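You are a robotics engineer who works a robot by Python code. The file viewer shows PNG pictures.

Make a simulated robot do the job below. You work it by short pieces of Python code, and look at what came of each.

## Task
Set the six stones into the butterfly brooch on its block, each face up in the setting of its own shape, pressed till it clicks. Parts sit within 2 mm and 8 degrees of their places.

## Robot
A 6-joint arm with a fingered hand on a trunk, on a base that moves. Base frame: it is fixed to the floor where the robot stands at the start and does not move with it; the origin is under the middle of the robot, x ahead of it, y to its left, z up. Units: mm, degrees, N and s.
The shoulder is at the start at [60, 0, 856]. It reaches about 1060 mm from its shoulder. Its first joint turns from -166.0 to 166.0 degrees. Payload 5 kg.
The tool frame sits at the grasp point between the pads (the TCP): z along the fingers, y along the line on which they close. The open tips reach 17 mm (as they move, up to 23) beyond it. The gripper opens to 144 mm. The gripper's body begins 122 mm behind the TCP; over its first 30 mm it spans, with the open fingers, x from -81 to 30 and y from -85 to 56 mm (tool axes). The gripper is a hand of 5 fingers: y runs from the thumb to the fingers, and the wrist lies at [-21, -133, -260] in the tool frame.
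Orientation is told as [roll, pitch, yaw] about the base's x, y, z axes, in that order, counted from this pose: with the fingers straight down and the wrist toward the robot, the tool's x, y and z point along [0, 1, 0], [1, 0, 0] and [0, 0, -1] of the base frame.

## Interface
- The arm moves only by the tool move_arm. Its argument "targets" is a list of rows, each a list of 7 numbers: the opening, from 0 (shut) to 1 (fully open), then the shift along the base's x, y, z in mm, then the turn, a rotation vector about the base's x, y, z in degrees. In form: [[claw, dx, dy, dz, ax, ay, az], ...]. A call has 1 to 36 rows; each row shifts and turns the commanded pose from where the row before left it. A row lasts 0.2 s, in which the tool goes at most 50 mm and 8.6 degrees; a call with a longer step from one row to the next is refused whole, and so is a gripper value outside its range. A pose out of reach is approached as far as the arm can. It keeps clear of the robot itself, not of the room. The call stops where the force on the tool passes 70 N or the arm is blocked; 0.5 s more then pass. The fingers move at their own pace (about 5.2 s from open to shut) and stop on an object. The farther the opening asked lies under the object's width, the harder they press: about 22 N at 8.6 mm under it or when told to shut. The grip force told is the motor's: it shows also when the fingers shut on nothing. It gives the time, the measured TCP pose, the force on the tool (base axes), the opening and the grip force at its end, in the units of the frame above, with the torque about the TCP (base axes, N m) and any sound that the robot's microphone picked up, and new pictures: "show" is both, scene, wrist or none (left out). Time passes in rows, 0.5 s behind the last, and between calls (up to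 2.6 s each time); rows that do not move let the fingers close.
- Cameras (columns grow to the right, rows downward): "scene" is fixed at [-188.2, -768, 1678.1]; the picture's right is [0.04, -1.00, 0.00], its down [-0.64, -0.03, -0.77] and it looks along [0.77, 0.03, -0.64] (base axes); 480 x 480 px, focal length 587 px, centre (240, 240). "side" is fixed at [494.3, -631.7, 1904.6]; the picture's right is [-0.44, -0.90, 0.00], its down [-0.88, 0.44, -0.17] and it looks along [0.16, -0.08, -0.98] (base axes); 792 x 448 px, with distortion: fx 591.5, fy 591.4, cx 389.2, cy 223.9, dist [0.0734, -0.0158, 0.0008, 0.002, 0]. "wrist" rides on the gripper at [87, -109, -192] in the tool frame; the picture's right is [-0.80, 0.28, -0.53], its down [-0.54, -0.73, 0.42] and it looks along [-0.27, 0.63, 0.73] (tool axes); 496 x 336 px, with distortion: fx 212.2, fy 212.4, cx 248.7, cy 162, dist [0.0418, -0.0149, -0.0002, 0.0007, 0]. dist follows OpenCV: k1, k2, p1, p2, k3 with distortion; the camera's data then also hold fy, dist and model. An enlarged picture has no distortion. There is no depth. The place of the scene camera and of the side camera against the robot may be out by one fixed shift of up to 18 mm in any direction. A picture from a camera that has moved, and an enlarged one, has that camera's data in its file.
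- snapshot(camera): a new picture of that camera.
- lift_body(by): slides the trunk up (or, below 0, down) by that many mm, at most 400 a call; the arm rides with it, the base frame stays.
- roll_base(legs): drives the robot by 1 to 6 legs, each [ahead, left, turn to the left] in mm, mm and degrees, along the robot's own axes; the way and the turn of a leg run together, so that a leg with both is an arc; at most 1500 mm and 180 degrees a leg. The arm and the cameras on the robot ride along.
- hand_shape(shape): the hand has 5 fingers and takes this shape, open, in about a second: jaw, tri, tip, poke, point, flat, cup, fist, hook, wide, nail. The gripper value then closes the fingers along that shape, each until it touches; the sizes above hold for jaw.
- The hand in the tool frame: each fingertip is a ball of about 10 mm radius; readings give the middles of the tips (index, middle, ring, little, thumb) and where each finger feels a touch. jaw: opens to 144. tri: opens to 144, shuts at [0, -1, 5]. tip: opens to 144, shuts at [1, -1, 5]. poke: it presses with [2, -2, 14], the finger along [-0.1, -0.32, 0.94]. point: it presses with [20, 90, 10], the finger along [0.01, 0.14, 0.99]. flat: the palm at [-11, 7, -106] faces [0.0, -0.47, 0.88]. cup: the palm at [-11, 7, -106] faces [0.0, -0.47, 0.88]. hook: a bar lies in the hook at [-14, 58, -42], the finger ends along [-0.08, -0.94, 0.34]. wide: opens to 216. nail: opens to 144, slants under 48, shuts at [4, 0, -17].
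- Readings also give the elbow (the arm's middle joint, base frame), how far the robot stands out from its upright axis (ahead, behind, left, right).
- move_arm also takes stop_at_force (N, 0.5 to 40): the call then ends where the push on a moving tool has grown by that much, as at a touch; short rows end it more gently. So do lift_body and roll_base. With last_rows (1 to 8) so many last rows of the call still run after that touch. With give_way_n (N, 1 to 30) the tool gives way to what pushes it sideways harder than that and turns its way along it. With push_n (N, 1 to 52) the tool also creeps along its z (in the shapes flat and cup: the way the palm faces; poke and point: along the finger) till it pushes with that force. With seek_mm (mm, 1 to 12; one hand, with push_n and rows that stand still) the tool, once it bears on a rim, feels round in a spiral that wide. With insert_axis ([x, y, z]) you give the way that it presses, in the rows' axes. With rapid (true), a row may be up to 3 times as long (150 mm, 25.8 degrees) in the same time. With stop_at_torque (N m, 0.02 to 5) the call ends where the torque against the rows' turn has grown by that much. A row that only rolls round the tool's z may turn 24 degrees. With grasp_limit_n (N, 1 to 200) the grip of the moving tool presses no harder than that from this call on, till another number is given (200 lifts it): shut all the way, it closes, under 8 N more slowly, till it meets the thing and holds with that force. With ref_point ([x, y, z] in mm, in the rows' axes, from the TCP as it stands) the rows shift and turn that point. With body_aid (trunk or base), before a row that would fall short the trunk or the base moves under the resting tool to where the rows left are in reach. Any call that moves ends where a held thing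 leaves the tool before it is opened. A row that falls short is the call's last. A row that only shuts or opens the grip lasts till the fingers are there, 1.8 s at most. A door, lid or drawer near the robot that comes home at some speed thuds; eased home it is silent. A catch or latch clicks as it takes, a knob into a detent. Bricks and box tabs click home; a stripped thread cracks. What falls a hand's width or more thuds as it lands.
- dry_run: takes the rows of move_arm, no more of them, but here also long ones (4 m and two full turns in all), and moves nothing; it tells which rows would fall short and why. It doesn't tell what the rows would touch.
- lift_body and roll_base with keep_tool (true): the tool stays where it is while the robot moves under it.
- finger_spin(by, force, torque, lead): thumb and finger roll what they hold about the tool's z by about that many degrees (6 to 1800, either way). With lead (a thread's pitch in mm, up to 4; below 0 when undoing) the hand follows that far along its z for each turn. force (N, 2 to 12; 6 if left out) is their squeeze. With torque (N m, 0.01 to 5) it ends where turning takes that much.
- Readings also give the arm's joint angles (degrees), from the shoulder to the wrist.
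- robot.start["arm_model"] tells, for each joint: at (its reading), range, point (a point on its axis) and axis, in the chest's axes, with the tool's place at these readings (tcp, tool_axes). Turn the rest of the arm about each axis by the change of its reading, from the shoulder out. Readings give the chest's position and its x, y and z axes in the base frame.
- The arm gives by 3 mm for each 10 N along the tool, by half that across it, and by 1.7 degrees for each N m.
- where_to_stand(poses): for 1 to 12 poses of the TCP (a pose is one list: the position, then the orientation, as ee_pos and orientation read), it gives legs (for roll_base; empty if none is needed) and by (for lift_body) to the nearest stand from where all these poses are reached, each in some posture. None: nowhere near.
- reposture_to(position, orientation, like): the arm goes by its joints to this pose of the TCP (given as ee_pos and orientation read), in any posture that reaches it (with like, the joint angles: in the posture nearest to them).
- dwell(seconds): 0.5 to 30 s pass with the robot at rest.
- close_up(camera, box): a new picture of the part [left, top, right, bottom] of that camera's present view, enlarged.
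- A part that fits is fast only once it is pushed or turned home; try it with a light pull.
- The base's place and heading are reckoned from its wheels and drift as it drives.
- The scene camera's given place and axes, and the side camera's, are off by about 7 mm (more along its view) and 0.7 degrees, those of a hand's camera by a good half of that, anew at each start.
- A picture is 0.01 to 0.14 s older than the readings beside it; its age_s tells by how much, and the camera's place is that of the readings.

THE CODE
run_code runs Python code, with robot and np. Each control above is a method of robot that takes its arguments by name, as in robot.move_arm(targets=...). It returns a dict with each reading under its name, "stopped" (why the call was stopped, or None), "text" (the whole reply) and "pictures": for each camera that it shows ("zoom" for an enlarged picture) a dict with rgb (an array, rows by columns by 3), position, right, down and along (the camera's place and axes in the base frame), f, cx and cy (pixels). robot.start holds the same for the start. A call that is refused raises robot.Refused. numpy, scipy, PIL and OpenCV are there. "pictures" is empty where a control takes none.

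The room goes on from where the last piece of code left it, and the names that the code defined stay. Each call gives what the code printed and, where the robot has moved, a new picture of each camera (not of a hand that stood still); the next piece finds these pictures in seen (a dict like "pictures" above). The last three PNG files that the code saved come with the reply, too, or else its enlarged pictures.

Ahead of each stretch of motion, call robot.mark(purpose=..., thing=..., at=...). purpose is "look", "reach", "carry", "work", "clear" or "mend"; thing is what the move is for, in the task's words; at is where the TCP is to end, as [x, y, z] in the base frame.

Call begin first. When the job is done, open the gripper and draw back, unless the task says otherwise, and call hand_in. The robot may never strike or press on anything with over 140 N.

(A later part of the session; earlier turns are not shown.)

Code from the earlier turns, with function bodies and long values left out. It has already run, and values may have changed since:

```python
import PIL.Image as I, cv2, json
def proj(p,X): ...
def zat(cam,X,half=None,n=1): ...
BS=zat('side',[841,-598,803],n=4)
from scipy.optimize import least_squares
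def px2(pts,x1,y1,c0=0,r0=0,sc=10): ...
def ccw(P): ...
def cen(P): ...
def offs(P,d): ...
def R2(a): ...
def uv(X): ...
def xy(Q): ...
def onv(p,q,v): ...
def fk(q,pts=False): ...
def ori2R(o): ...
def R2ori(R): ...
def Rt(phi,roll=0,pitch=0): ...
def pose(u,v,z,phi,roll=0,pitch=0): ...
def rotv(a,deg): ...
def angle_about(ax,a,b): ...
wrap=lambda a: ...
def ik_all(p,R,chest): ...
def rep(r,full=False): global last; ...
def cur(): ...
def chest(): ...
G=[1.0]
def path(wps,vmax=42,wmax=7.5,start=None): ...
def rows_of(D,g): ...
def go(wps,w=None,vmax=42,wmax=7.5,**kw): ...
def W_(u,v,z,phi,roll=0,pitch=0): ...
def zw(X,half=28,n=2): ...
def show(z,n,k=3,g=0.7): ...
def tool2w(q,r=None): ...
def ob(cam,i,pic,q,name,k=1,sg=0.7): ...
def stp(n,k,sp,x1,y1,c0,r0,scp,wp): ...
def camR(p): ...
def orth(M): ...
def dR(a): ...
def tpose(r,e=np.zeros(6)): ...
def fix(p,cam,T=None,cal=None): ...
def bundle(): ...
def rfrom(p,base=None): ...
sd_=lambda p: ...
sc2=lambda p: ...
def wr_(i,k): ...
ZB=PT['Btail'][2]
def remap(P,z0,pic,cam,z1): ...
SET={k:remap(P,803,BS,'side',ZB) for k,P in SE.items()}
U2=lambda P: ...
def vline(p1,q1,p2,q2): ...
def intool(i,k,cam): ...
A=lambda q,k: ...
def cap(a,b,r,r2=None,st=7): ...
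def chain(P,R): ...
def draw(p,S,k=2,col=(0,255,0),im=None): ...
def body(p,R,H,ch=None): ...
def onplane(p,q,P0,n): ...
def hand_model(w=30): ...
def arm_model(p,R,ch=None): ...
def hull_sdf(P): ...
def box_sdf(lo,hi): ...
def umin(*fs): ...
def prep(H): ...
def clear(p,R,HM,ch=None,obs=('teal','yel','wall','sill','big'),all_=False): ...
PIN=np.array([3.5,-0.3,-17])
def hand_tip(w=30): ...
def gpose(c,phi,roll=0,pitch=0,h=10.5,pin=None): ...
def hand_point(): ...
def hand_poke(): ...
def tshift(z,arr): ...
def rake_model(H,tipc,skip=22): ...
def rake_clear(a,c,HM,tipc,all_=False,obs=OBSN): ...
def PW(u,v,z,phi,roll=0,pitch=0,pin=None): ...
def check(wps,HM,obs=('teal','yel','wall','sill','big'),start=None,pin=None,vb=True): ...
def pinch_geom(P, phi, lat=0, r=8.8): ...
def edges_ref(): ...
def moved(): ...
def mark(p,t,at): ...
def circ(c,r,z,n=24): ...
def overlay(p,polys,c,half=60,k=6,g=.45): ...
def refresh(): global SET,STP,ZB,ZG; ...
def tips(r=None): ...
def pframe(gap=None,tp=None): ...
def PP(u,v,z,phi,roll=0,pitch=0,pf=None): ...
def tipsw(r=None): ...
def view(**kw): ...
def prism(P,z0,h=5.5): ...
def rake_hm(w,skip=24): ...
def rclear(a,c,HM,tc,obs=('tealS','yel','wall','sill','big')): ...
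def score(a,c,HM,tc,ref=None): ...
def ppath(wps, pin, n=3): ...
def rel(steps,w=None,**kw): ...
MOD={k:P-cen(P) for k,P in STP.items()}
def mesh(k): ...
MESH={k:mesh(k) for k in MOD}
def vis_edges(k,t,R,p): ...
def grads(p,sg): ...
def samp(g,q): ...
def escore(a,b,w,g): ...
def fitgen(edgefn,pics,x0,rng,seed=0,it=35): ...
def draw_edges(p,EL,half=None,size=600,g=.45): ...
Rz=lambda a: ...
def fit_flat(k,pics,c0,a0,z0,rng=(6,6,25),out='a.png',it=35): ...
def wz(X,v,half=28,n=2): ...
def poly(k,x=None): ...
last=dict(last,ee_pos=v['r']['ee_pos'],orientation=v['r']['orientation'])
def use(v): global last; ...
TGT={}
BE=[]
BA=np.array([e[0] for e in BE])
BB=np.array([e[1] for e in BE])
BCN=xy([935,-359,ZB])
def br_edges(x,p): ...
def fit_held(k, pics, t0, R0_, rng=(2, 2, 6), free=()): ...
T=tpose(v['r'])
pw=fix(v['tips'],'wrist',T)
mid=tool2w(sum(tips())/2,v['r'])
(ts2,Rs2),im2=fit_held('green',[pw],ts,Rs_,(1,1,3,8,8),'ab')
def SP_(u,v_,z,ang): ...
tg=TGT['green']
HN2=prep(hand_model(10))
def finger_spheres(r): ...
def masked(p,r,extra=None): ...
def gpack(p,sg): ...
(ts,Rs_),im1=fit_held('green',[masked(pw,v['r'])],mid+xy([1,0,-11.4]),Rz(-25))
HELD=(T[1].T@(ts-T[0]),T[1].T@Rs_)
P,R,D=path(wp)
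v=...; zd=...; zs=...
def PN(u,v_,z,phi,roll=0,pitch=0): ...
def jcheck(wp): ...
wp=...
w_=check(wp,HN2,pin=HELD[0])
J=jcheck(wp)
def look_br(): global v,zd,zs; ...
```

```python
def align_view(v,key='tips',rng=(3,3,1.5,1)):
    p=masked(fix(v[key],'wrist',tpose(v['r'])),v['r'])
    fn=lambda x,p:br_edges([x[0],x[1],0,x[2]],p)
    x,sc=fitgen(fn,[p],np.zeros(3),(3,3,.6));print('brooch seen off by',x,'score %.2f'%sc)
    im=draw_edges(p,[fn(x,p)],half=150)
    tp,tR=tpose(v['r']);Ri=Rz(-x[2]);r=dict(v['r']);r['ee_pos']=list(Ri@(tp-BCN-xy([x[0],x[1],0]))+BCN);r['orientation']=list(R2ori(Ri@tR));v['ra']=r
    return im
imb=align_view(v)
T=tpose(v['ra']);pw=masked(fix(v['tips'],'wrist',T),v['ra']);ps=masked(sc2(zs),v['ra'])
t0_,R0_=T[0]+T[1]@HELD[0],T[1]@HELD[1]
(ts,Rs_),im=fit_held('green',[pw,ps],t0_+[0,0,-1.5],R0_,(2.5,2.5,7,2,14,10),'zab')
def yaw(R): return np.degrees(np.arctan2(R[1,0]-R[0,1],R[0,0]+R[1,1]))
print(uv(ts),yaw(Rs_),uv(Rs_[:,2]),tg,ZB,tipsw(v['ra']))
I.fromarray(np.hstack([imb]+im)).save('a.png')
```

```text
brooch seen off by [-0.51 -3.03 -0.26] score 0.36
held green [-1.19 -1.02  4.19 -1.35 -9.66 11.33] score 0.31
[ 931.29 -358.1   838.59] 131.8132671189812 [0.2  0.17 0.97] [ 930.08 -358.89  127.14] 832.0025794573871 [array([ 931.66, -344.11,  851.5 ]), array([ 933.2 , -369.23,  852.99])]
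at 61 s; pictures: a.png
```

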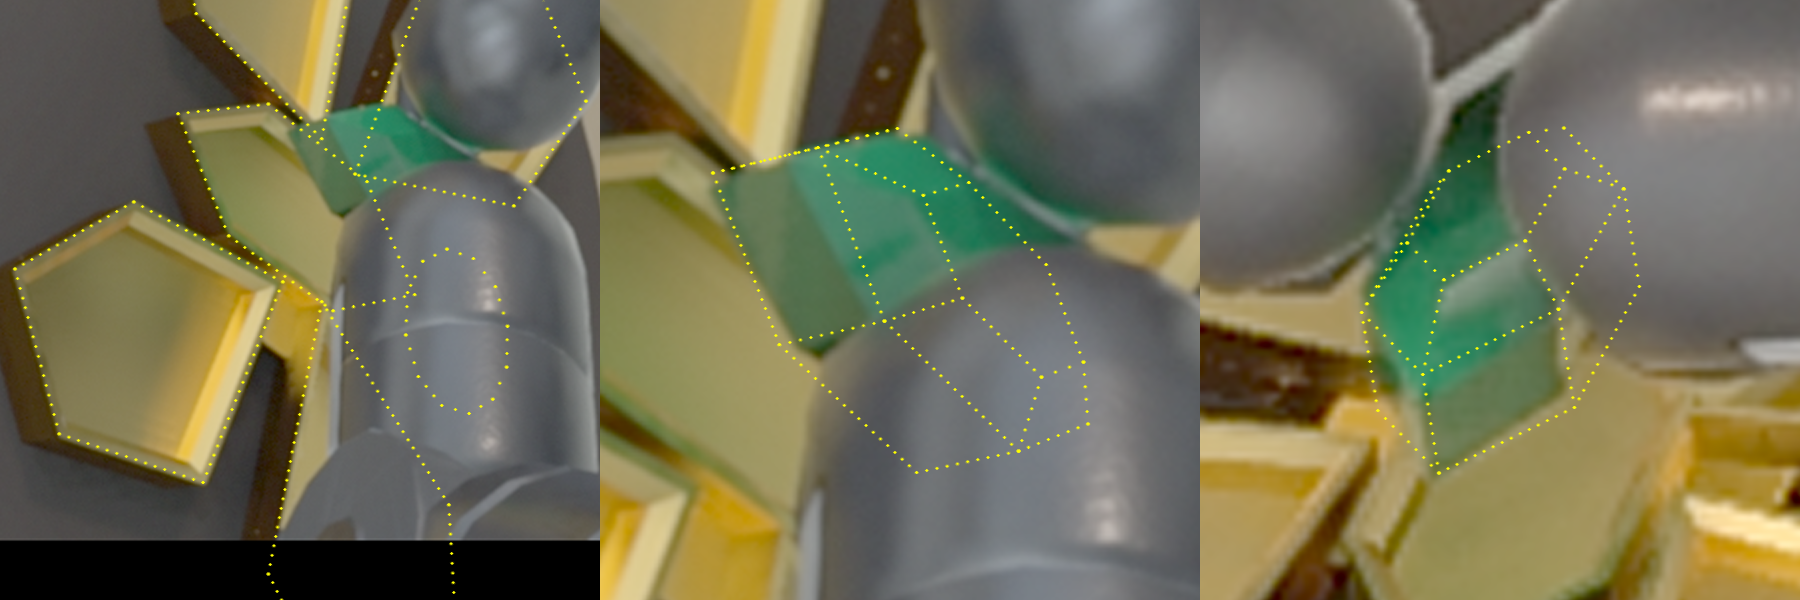

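```python
def panel_inv(k,t,R,p,size=600):
    e=vis_edges(k,t,R,p);q=np.vstack(e[:2]);c=(q.max(0)+q.min(0))/2;half=max(40,.8*np.ptp(q,axis=0).max());kk=size/2/half
    return lambda pt:np.array([pt[0]%size,pt[1]])/kk+c-half
def fit_pts(k,obs,t0,R0_,tilt_sg=8):
    Vt=MESH[k][0]
    def ps_(x): return t0+xy(x[:3]),dR(xy(x[3:]))@R0_
    def f(x):
        t,R=ps_(x);return np.r_[np.concatenate([(proj(p,t+R@Vt[i])[0]-q)/sg for p,i,q,sg in obs]),x[3:5]/tilt_sg,x[5]/6]
    r=least_squares(f,np.zeros(6));print('res',r.fun.round(1));return ps_(r.x)
iw,is_=panel_inv('green',ts,Rs_,pw),panel_inv('green',ts,Rs_,ps)
print(uv(MESH['green'][0][:6]@Rz(127).T).round(1))
Vw=uv(MESH['green'][0][:6]@Rz(127).T);tip=Vw[:,0].argmin();rs=[i for i in range(6) if Vw[i,0]<0 and Vw[i,1]<-3][0];ls=[i for i in range(6) if Vw[i,0]<0 and Vw[i,1]>3][0]
obs=[(pw,tip,iw((718,183)),1),(pw,tip+6,iw((790,162)),1),(pw,rs,iw((815,355)),1.5),(pw,rs+6,iw((878,322)),2),(ps,tip,is_((1440,472)),1),(ps,tip+6,is_((1425,405)),1),(ps,rs,is_((1562,390)),1),(ps,rs+6,is_((1550,335)),1),(ps,ls+6,is_((1372,290)),1.5)]
ts3,Rs3=fit_pts('green',obs,t0_,R0_);print(uv(ts3),yaw(Rs3),uv(Rs3[:,2]))
I.fromarray(np.hstack([draw_edges(p,[vis_edges('green',ts3,Rs3,p)]) for p in(pw,ps)]+[draw_edges(ps,[br_edges([0,0],ps)])])).save('a.png')
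```

```text
[[-13.9  -0.7   0. ]
 [ -6.5  -5.5   0. ]
 [  7.   -4.6   0. ]
 [ 14.    0.8   0. ]
 [  6.6   5.5   0. ]
 [ -7.    4.7   0. ]]
res [-0.1  0.8 -0.4 -0.3 -1.6 -0.7 -0.   0.8 -1.6  0.4 -0.4 -0.1  0.4 -0.4  1.2 -2.6 -1.  -0.7  0.5 -1.1  0.3]
[ 934.41 -356.53  840.87] 129.70384290555126 [-0.16 -0.07  0.99]
at 61 s; pictures: a.png
```

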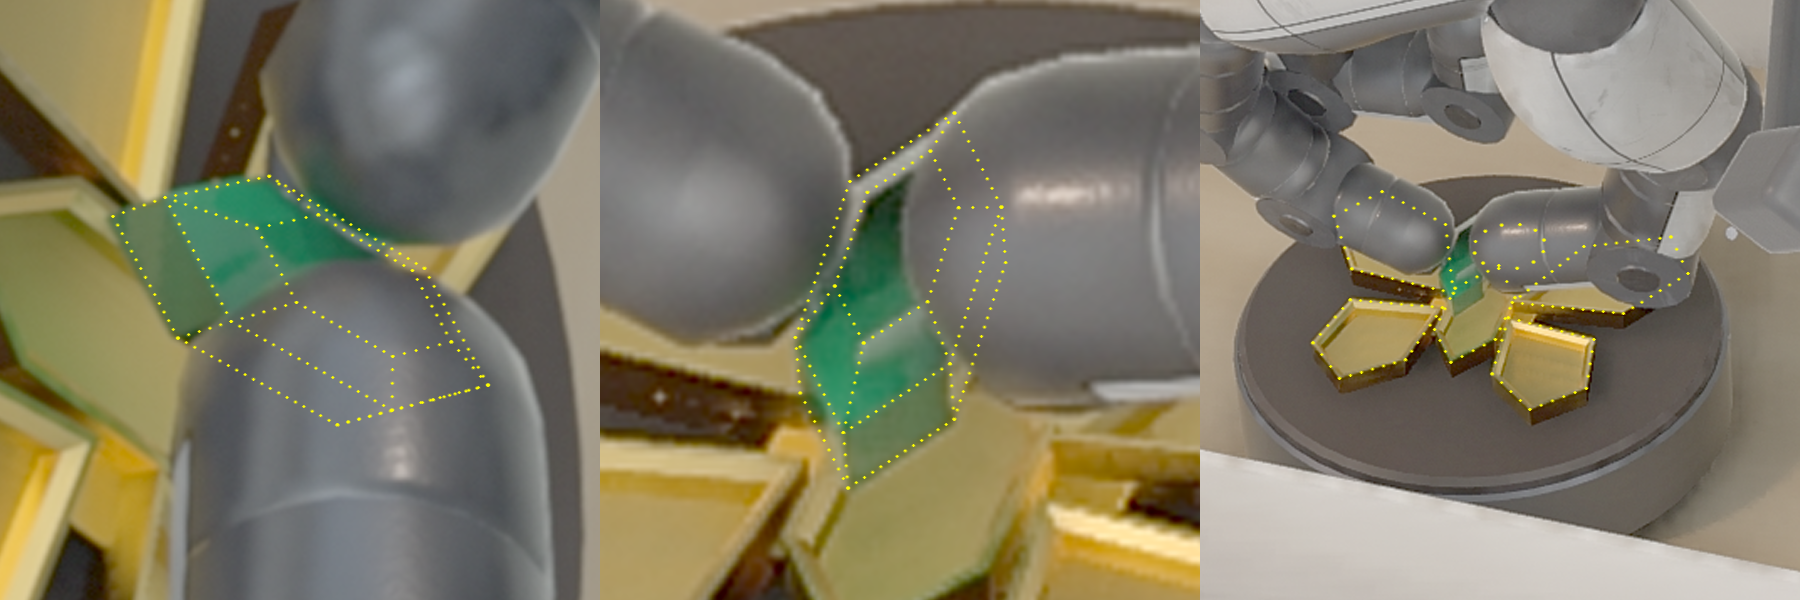

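```python
VWB=[v];v['zs']=zs;v['zd']=zd
def shift_held(ts,Rs,t1,R1,Tp,n=None,**kw):
    dRm=R1@Rs.T;p1=t1+dRm@(Tp[0]-ts);P,R,D=path([(p1,dRm@Tp[1])],6,3.5,start=Tp)
    return rows_of(D,G[0])
Rmid=dR(xy([-1.5,0,0]))@Rs3
rows=shift_held(ts3,Rmid,xy([*tg[:2],ZB+2]),Rz(tg[2]),T);print(len(rows))
rep(robot.move_arm(targets=rows));print(last['fingertips']);look_br()
imb=align_view(v);T=tpose(v['ra']);pw=masked(fix(v['tips'],'wrist',T),v['ra']);ps=masked(sc2(zs),v['ra'])
ts,Rs_=xy([*tg[:2],ZB+2]),Rz(tg[2])
I.fromarray(np.hstack([draw_edges(p,[vis_edges('green',ts,Rs_,p)]) for p in(pw,ps)]+[imb])).save('c.png')
```

```text
4
t 62.4 stop None | uv [ 933.73 -360.6   830.5 ] phi 87.4 ori [-7.9, -0.8, 72.9] F [0.4, -1.3, 0.6] w 2.9 gf 2.7
    {'touch': [[-1.1, 5.2, -7.6], None, None, None, [-3.5, -4.9, -6.9]], "joints allow a turn about the tool's z of": [90.0, -10.0]}
[[3.7, 12.8, -15.6], [-12.0, -5.4, -75.1], [-35.9, -8.4, -86.8], [-52.7, -10.1, -94.3], [3.5, -12.9, -17.4]]
brooch seen off by [-1.64 -2.43 -0.28] score 0.29
at 62 s; pictures: scene, wrist, side, a.png, b.png, c.png
```

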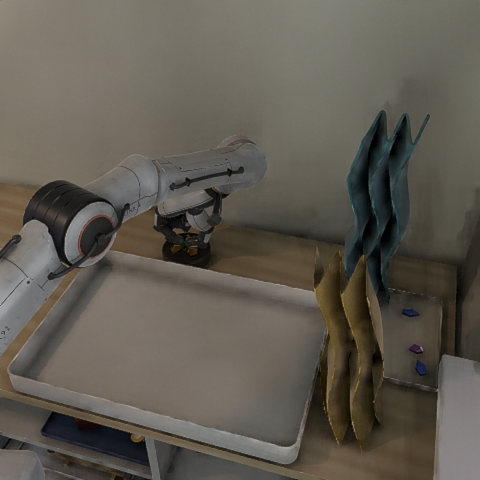

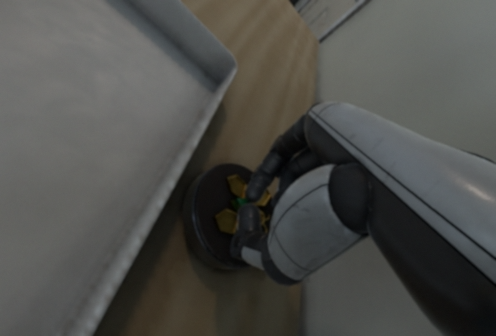

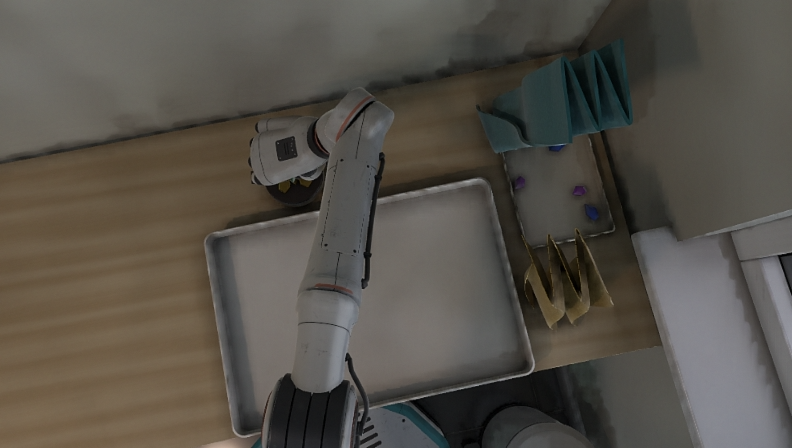

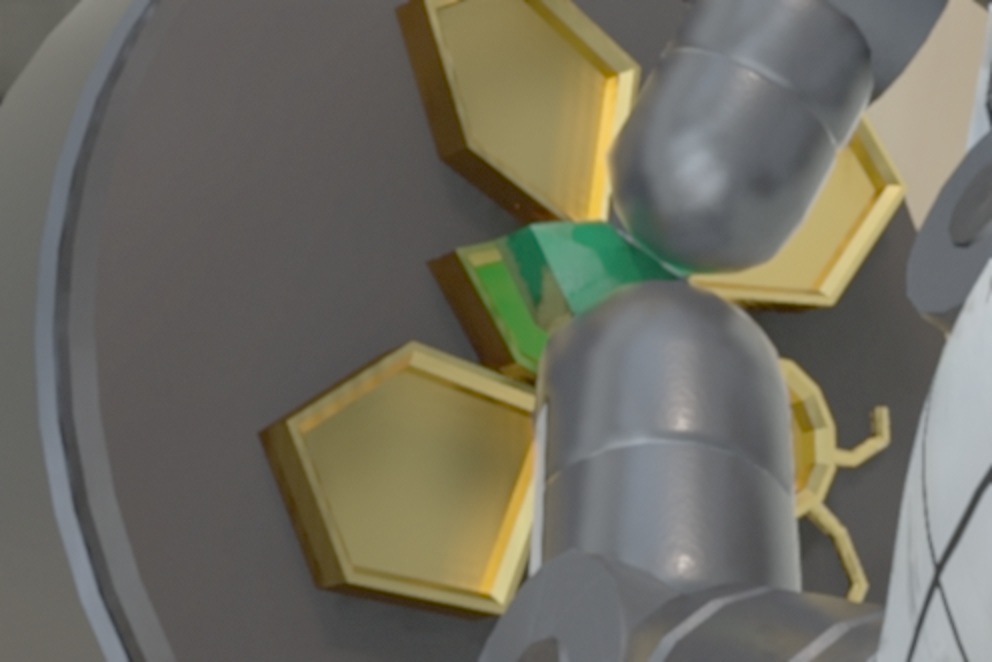

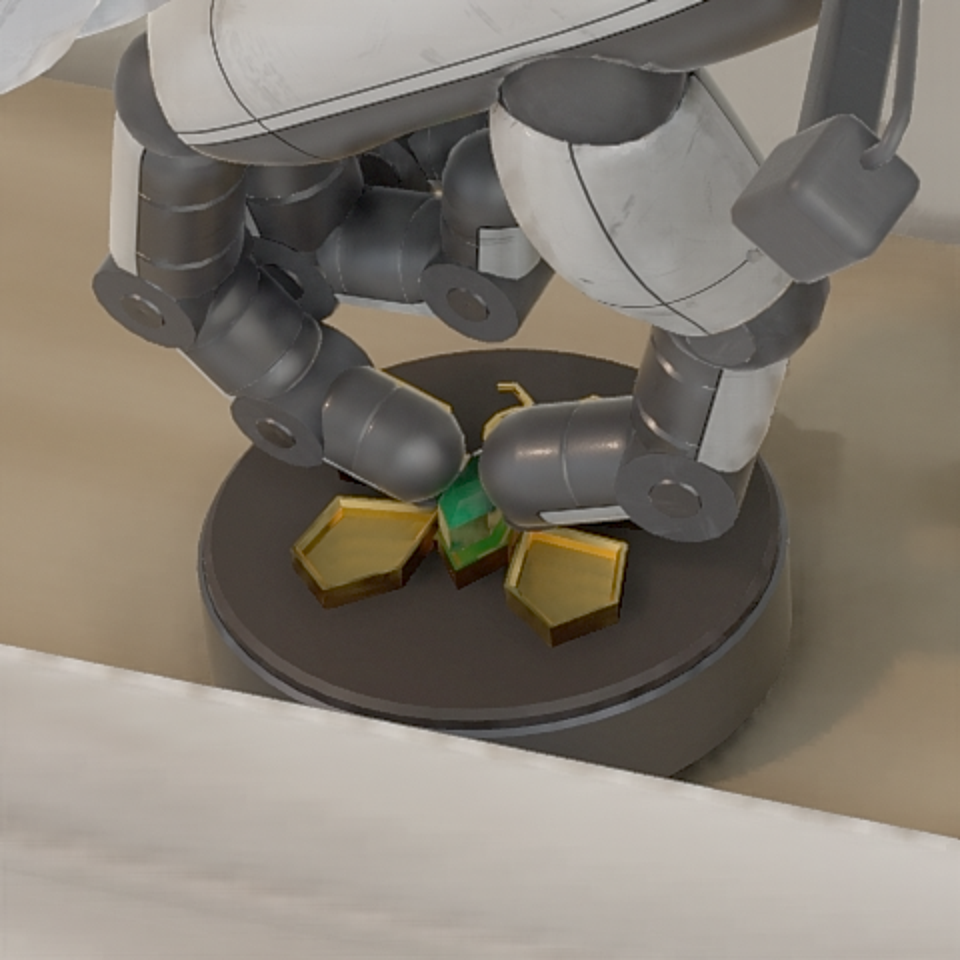

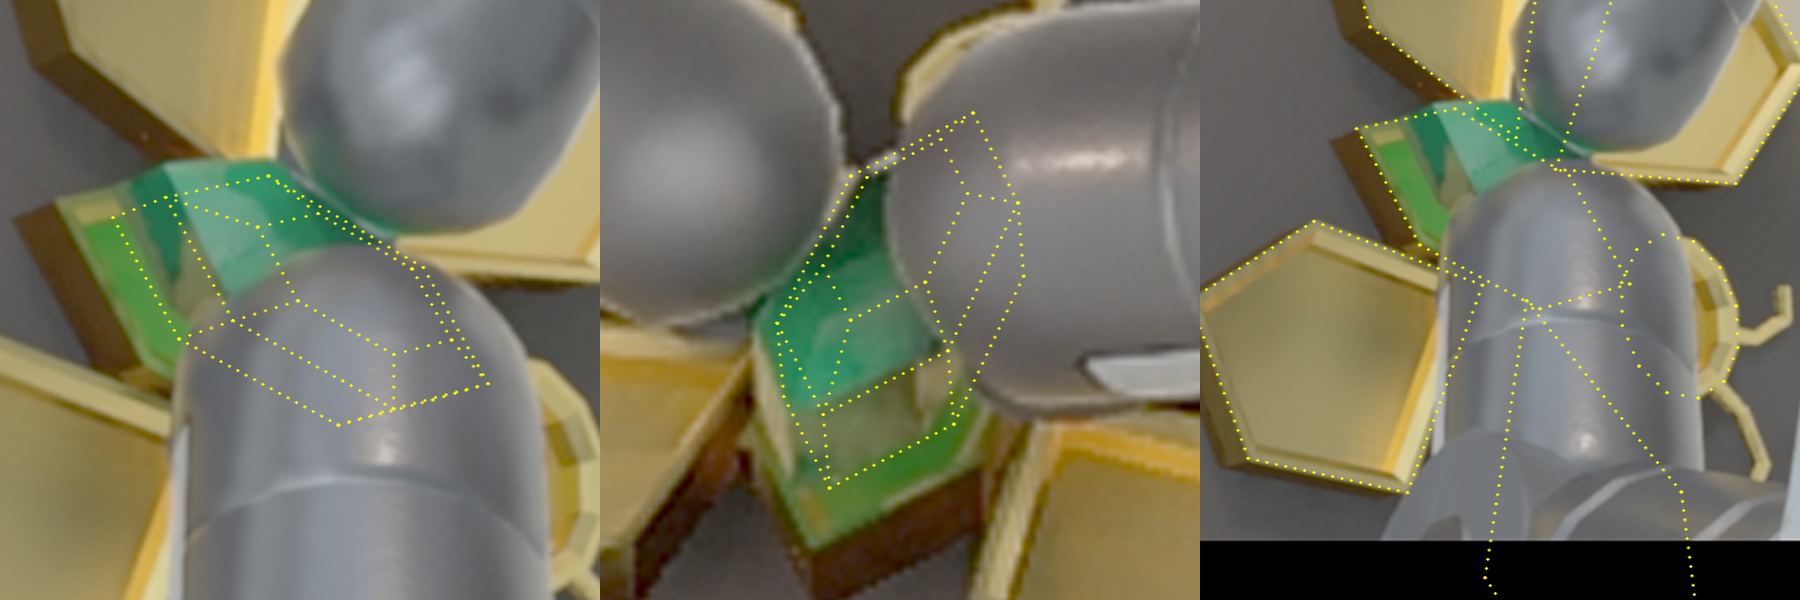

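```python
VWB.append(v);v['zs']=zs;v['zd']=zd
iw,is_=panel_inv('green',ts,Rs_,pw),panel_inv('green',ts,Rs_,ps);fl=[i for i in range(6) if Vw[i,0]>0 and Vw[i,1]>3][0]
obs=[(pw,tip+6,iw((163,163)),1),(pw,tip,iw((115,187)),2),(pw,ls+6,iw((272,160)),1.5),(ps,tip+6,is_((795,412)),1),(ps,tip,is_((800,485)),1.5),(ps,ls+6,is_((755,328)),1),(ps,fl+6,is_((845,172)),1),(ps,rs,is_((925,420)),1.5)]
ts3,Rs3=fit_pts('green',obs,ts,Rs_);print(uv(ts3),yaw(Rs3),uv(Rs3[:,2]),tg)
e=tg[:2]-uv(ts3)[:2];da=tg[2]-yaw(Rs3);print(e,da)
if np.linalg.norm(e)<2.5 and abs(da)<6:
    rows=shift_held(ts3,np.eye(3),ts3+xy([*e,-.7]),Rz(da*.8),T)+[[0,0,0,-.8,0,0,0]]*7
    rep(robot.move_arm(targets=rows,stop_at_force=2.5));print(last['fingertips'],tipsw());look_br()
    imb=align_view(v);T=tpose(v['ra']);pw=masked(fix(v['tips'],'wrist',T),v['ra']);ps=masked(sc2(zs),v['ra'])
    ts,Rs_=xy([*tg[:2],ZB-2]),Rz(tg[2])
    I.fromarray(np.hstack([draw_edges(p,[vis_edges('green',ts,Rs_,p)]) for p in(pw,ps)]+[imb])).save('c.png')
```

```text
res [ 0.5  0.7 -0.5  0.4 -0.6 -1.1 -0.9  0.3 -0.1  0.2  0.1 -1.2  0.2  0.1  0.5  0.5 -0.2 -0.2 -0.8]
[ 929.2  -358.57  834.72] 122.50955315334805 [-0.02  0.03  1.  ] [ 930.08 -358.89  127.14]
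[ 0.89 -0.33] 4.627757333291967
t 64.2 stop stopped in row 6: the force on the tool changed by as much as was asked; the commanded pose now lies on the row's line, as far along as the tool got | uv [ 936.06 -360.82  829.1 ] phi 90.9 ori [-7.7, -0.8, 76.4] F [-0.7, 0.1, 1.0] w 3.8 gf 3.2
    {'touch': [[1.7, 6.5, -6.3], None, None, None, [-2.2, -5.1, -7.3]], "joints allow a turn about the tool's z of": [100.0, -10.0], 'stopped in row 6': "the force on the tool changed by as much as was asked; the commanded pose now lies on the row's line, as far along as the tool got"}
[[5.2, 11.8, -15.7], [-12.0, -5.4, -75.1], [-35.9, -8.4, -86.8], [-52.7, -10.1, -94.3], [3.3, -13.3, -17.4]] [array([ 928.62, -349.35,  844.13]), array([ 930.67, -374.44,  845.71])]
brooch seen off by [ 0.1  -2.16 -0.26] score 0.27
at 64 s; pictures: scene, wrist, side, a.png, b.png, c.png
```

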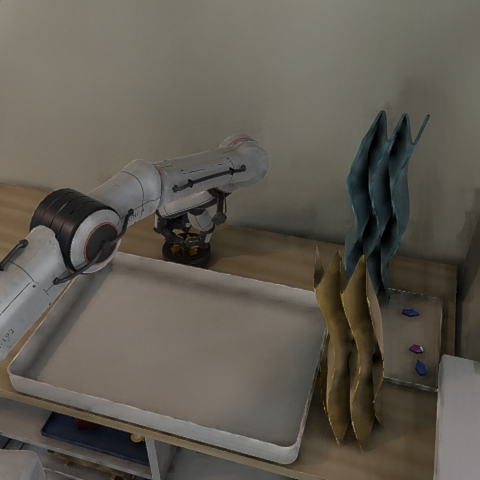

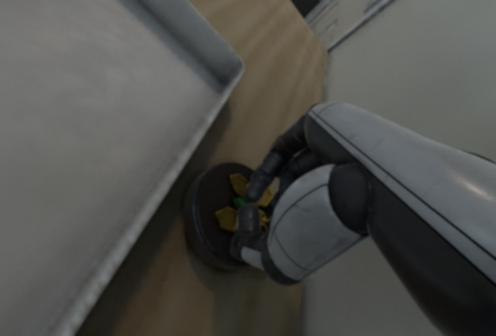

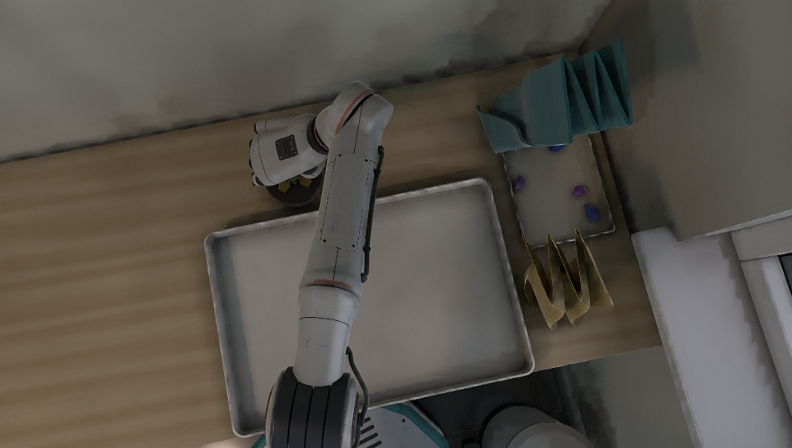

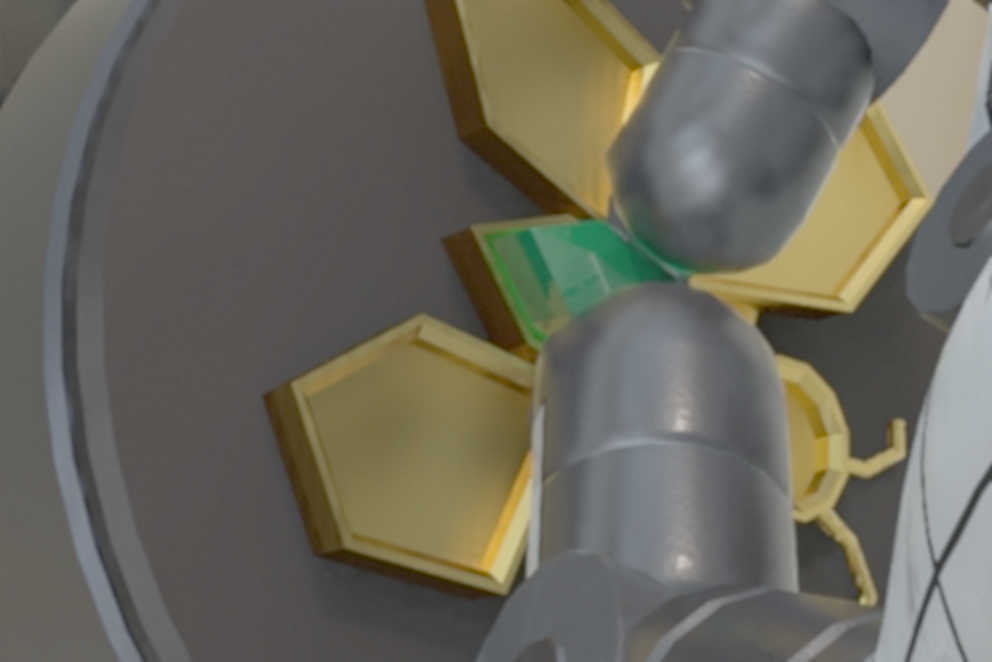

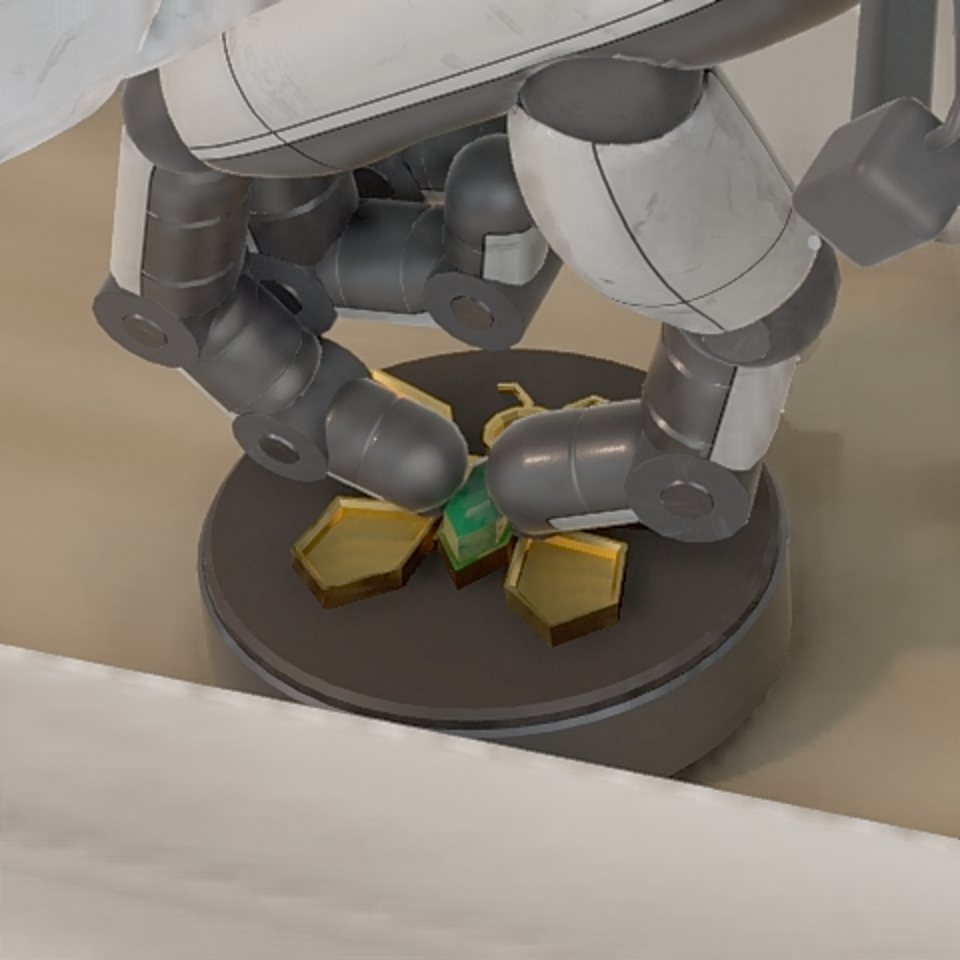

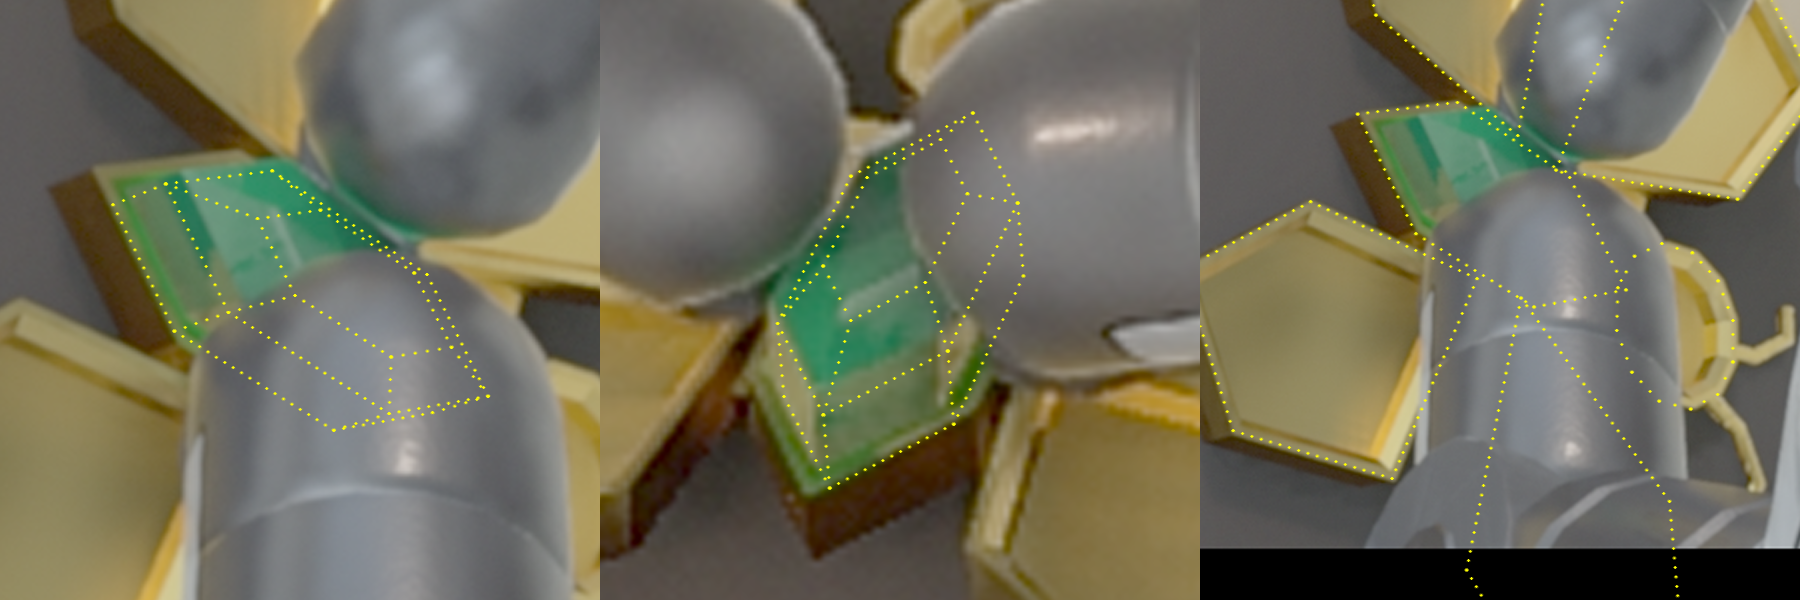

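```python
VWB.append(v);v['zs']=zs;v['zd']=zd
def release(w=17,up=(3,4,2)):
    G[0]=w/144
    rep(robot.move_arm(targets=[[G[0],0,0,0,0,0,0]]+[[G[0],0,0,float(d),0,0,0] for d in up]));print(last['fingertips'])
def seat_view(k,dz=-3):
    global T,pw,ps
    look_br();imb=align_view(v);T=tpose(v['ra']);pw=masked(fix(v['tips'],'wrist',T),v['ra']);ps=masked(sc2(zs),v['ra'])
    t,R=xy([*TGT[k][:2],ZB+dz]),Rz(TGT[k][2])
    I.fromarray(np.hstack([draw_edges(p,[vis_edges(k,t,R,p)]) for p in(pw,ps)]+[imb])).save('c.png')
mark('clear','green body stone',cur()[0]+[0,0,9])
release();seat_view('green');print(tipsw(v['ra']))
```

```text
t 66.2 stop None | uv [ 936.52 -361.43  837.4 ] phi 90.8 ori [-7.9, -0.9, 76.3] F [0.3, -0.1, 0.2] w 17.5 gf 0.0
    {"joints allow a turn about the tool's z of": [90.0, -10.0]}
[[4.2, 19.5, -16.4], [-11.7, -5.0, -67.8], [-35.0, -9.4, -78.9], [-51.3, -11.6, -87.8], [2.7, -19.4, -16.9]]
brooch seen off by [ 0.12 -2.6  -0.19] score 0.39
[array([ 930.21, -339.44,  853.59]), array([ 932.33, -378.32,  853.71])]
at 66 s; pictures: scene, wrist, side, a.png, b.png, c.png
```

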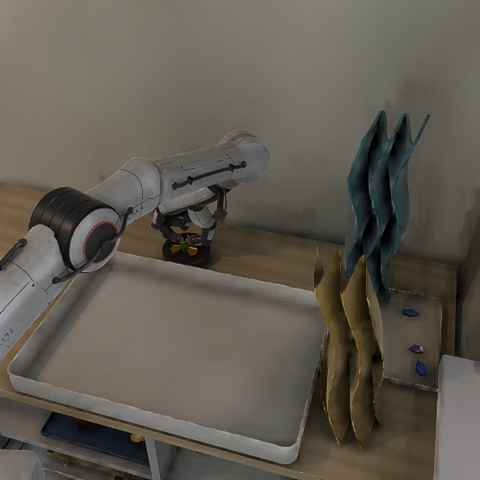

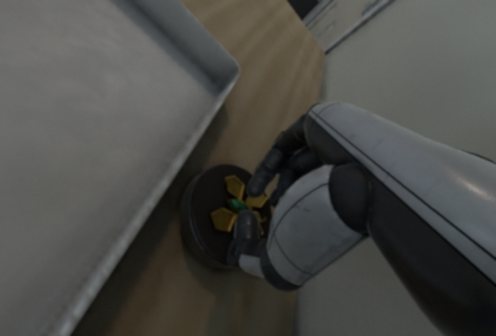

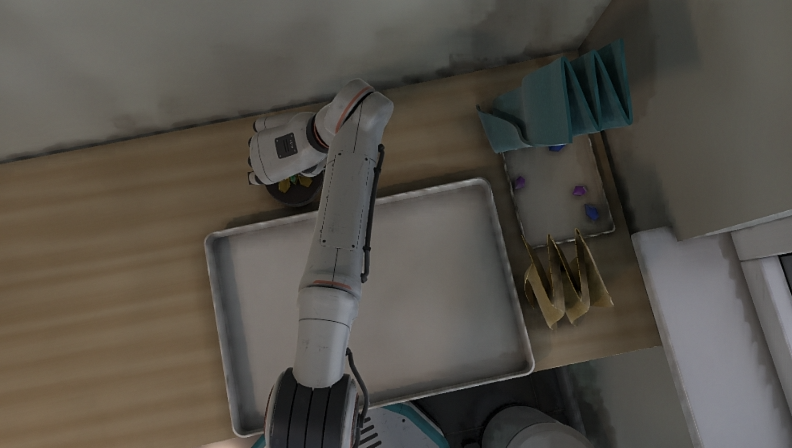

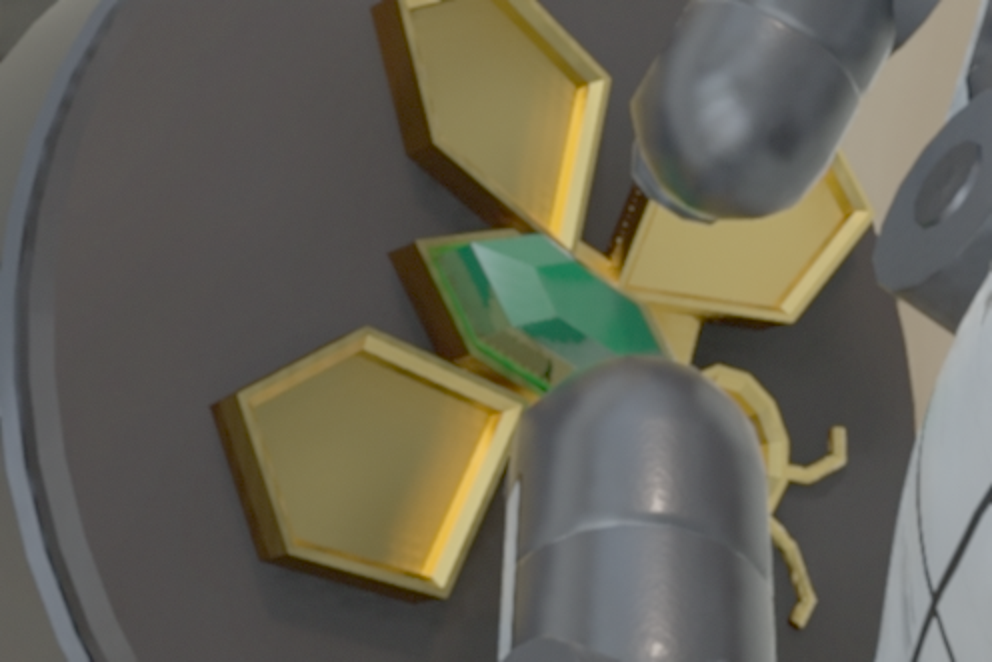

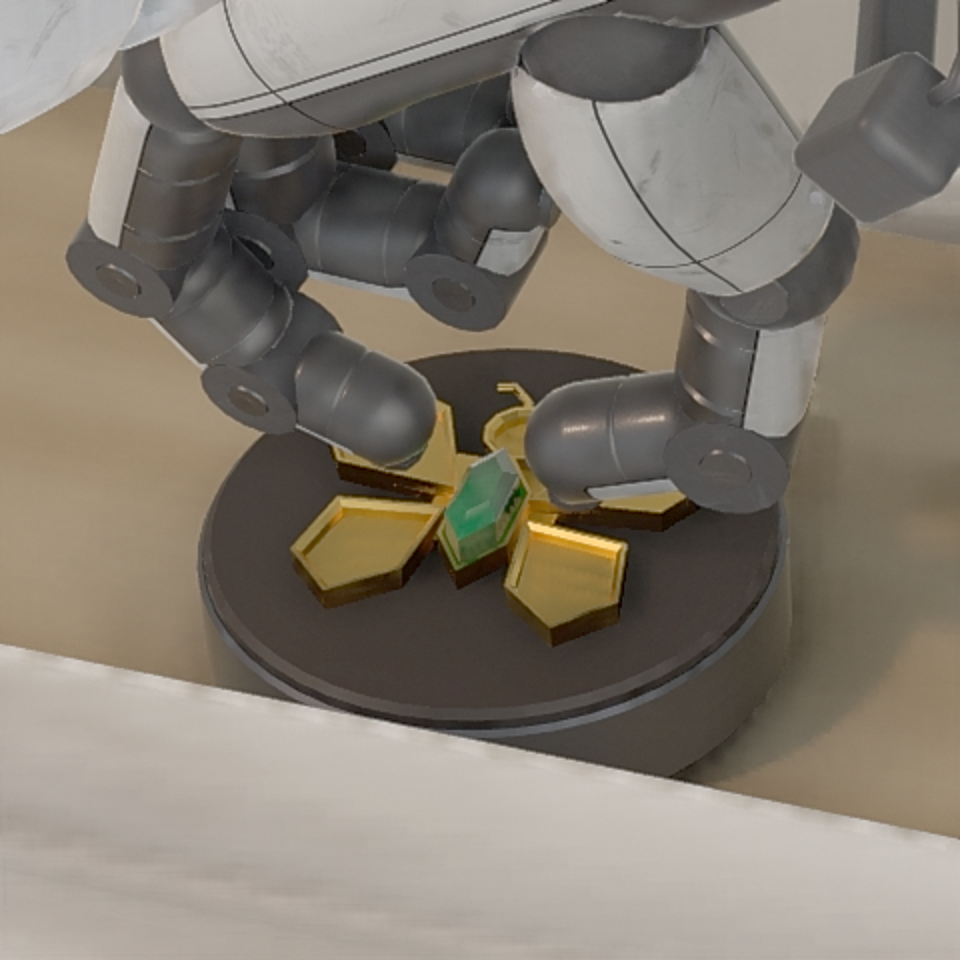

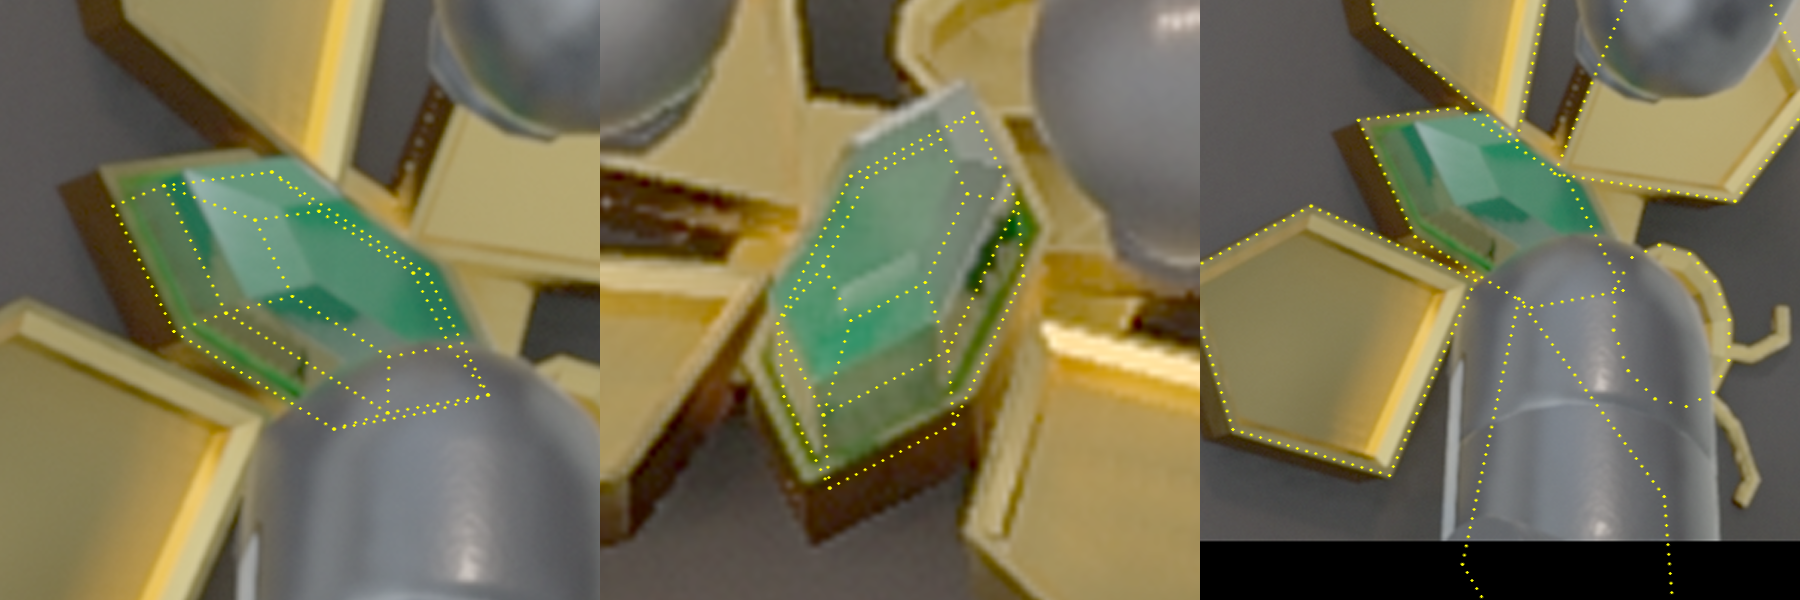

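```python
VWB.append(v);v['zs']=zs;v['zd']=zd
mark('work','green body stone',cur()[0]+[0,0,-6])
rel([[1.5,0,0],[0,0,0]],w=0)
rel([[0,0,-1.5]]*9,stop_at_force=14);print(last['text']);print(tipsw())
seat_view('green')
```

```text
t 67.1 stop None | uv [ 938.37 -361.36  836.2 ] phi 90.9 ori [-7.8, -1.0, 76.4] F [-1.0, -0.5, -0.4] w 0.1 gf 0.0
    {"joints allow a turn about the tool's z of": [90.0, -10.0]}
t 69.7 stop stopped in row 9: the force on the tool changed by as much as was asked; the commanded pose now lies on the row's line, as far along as the tool got | uv [ 937.62 -358.87  832.5 ] phi 90.8 ori [-7.8, -1.0, 76.3] F [0.4, 1.4, 3.2] w 0.1 gf 4.7
    {"joints allow a turn about the tool's z of": [90.0, -10.0], 'heard': 'snap', 'stopped in row 9': "the force on the tool changed by as much as was asked; the commanded pose now lies on the row's line, as far along as the tool got"}
clock: 69.7
ee_pos: [817.9, -582.2, 832.5]
orientation: [-7.8, -1.0, 76.3]
wrist_force: [0.4, 1.4, 3.2]
moment: [-0.01, 0.01, 0.02]
gripper_width: 0.1
gripper_force: 4.7
shape: nail
fingertips: [[6.5, 5.3, -16.8], [-11.9, -4.3, -79.0], [-36.2, -8.6, -89.5], [-52.0, -8.5, -96.3], [2.9, -10.8, -18.8]]
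joint angles: [32.9, 64.5, 0.0, 42.2, 8.0, 99.1, -150.4]
elbow: [431.9, -492.6, 1173.9]
joints allow a turn about the tool's z of: [90.0, -10.0]
trunk travel left (down, up): [-465.0, 125.0]
robot x, y, heading: [90.9, -317.5, -0.0]
stands out: [806.0, 319.0, 319.0, 470.0]
chest position: [89.2, -312.9, 1056.0]
chest axes: [[1.0, 0.0019, -0.0014], [-0.0019, 1.0, 0.0006], [0.0014, -0.0006, 1.0]]
heard: snap
stopped in row 9: the force on the tool changed by as much as was asked; the commanded pose now lies on the row's line, as far along as the tool got
[array([ 928.83, -353.97,  848.35]), array([ 932.35, -370.06,  850.54])]
brooch seen off by [-1.8  -2.49 -0.57] score 0.30
at 70 s; pictures: scene, wrist, side, a.png, b.png, c.png
```

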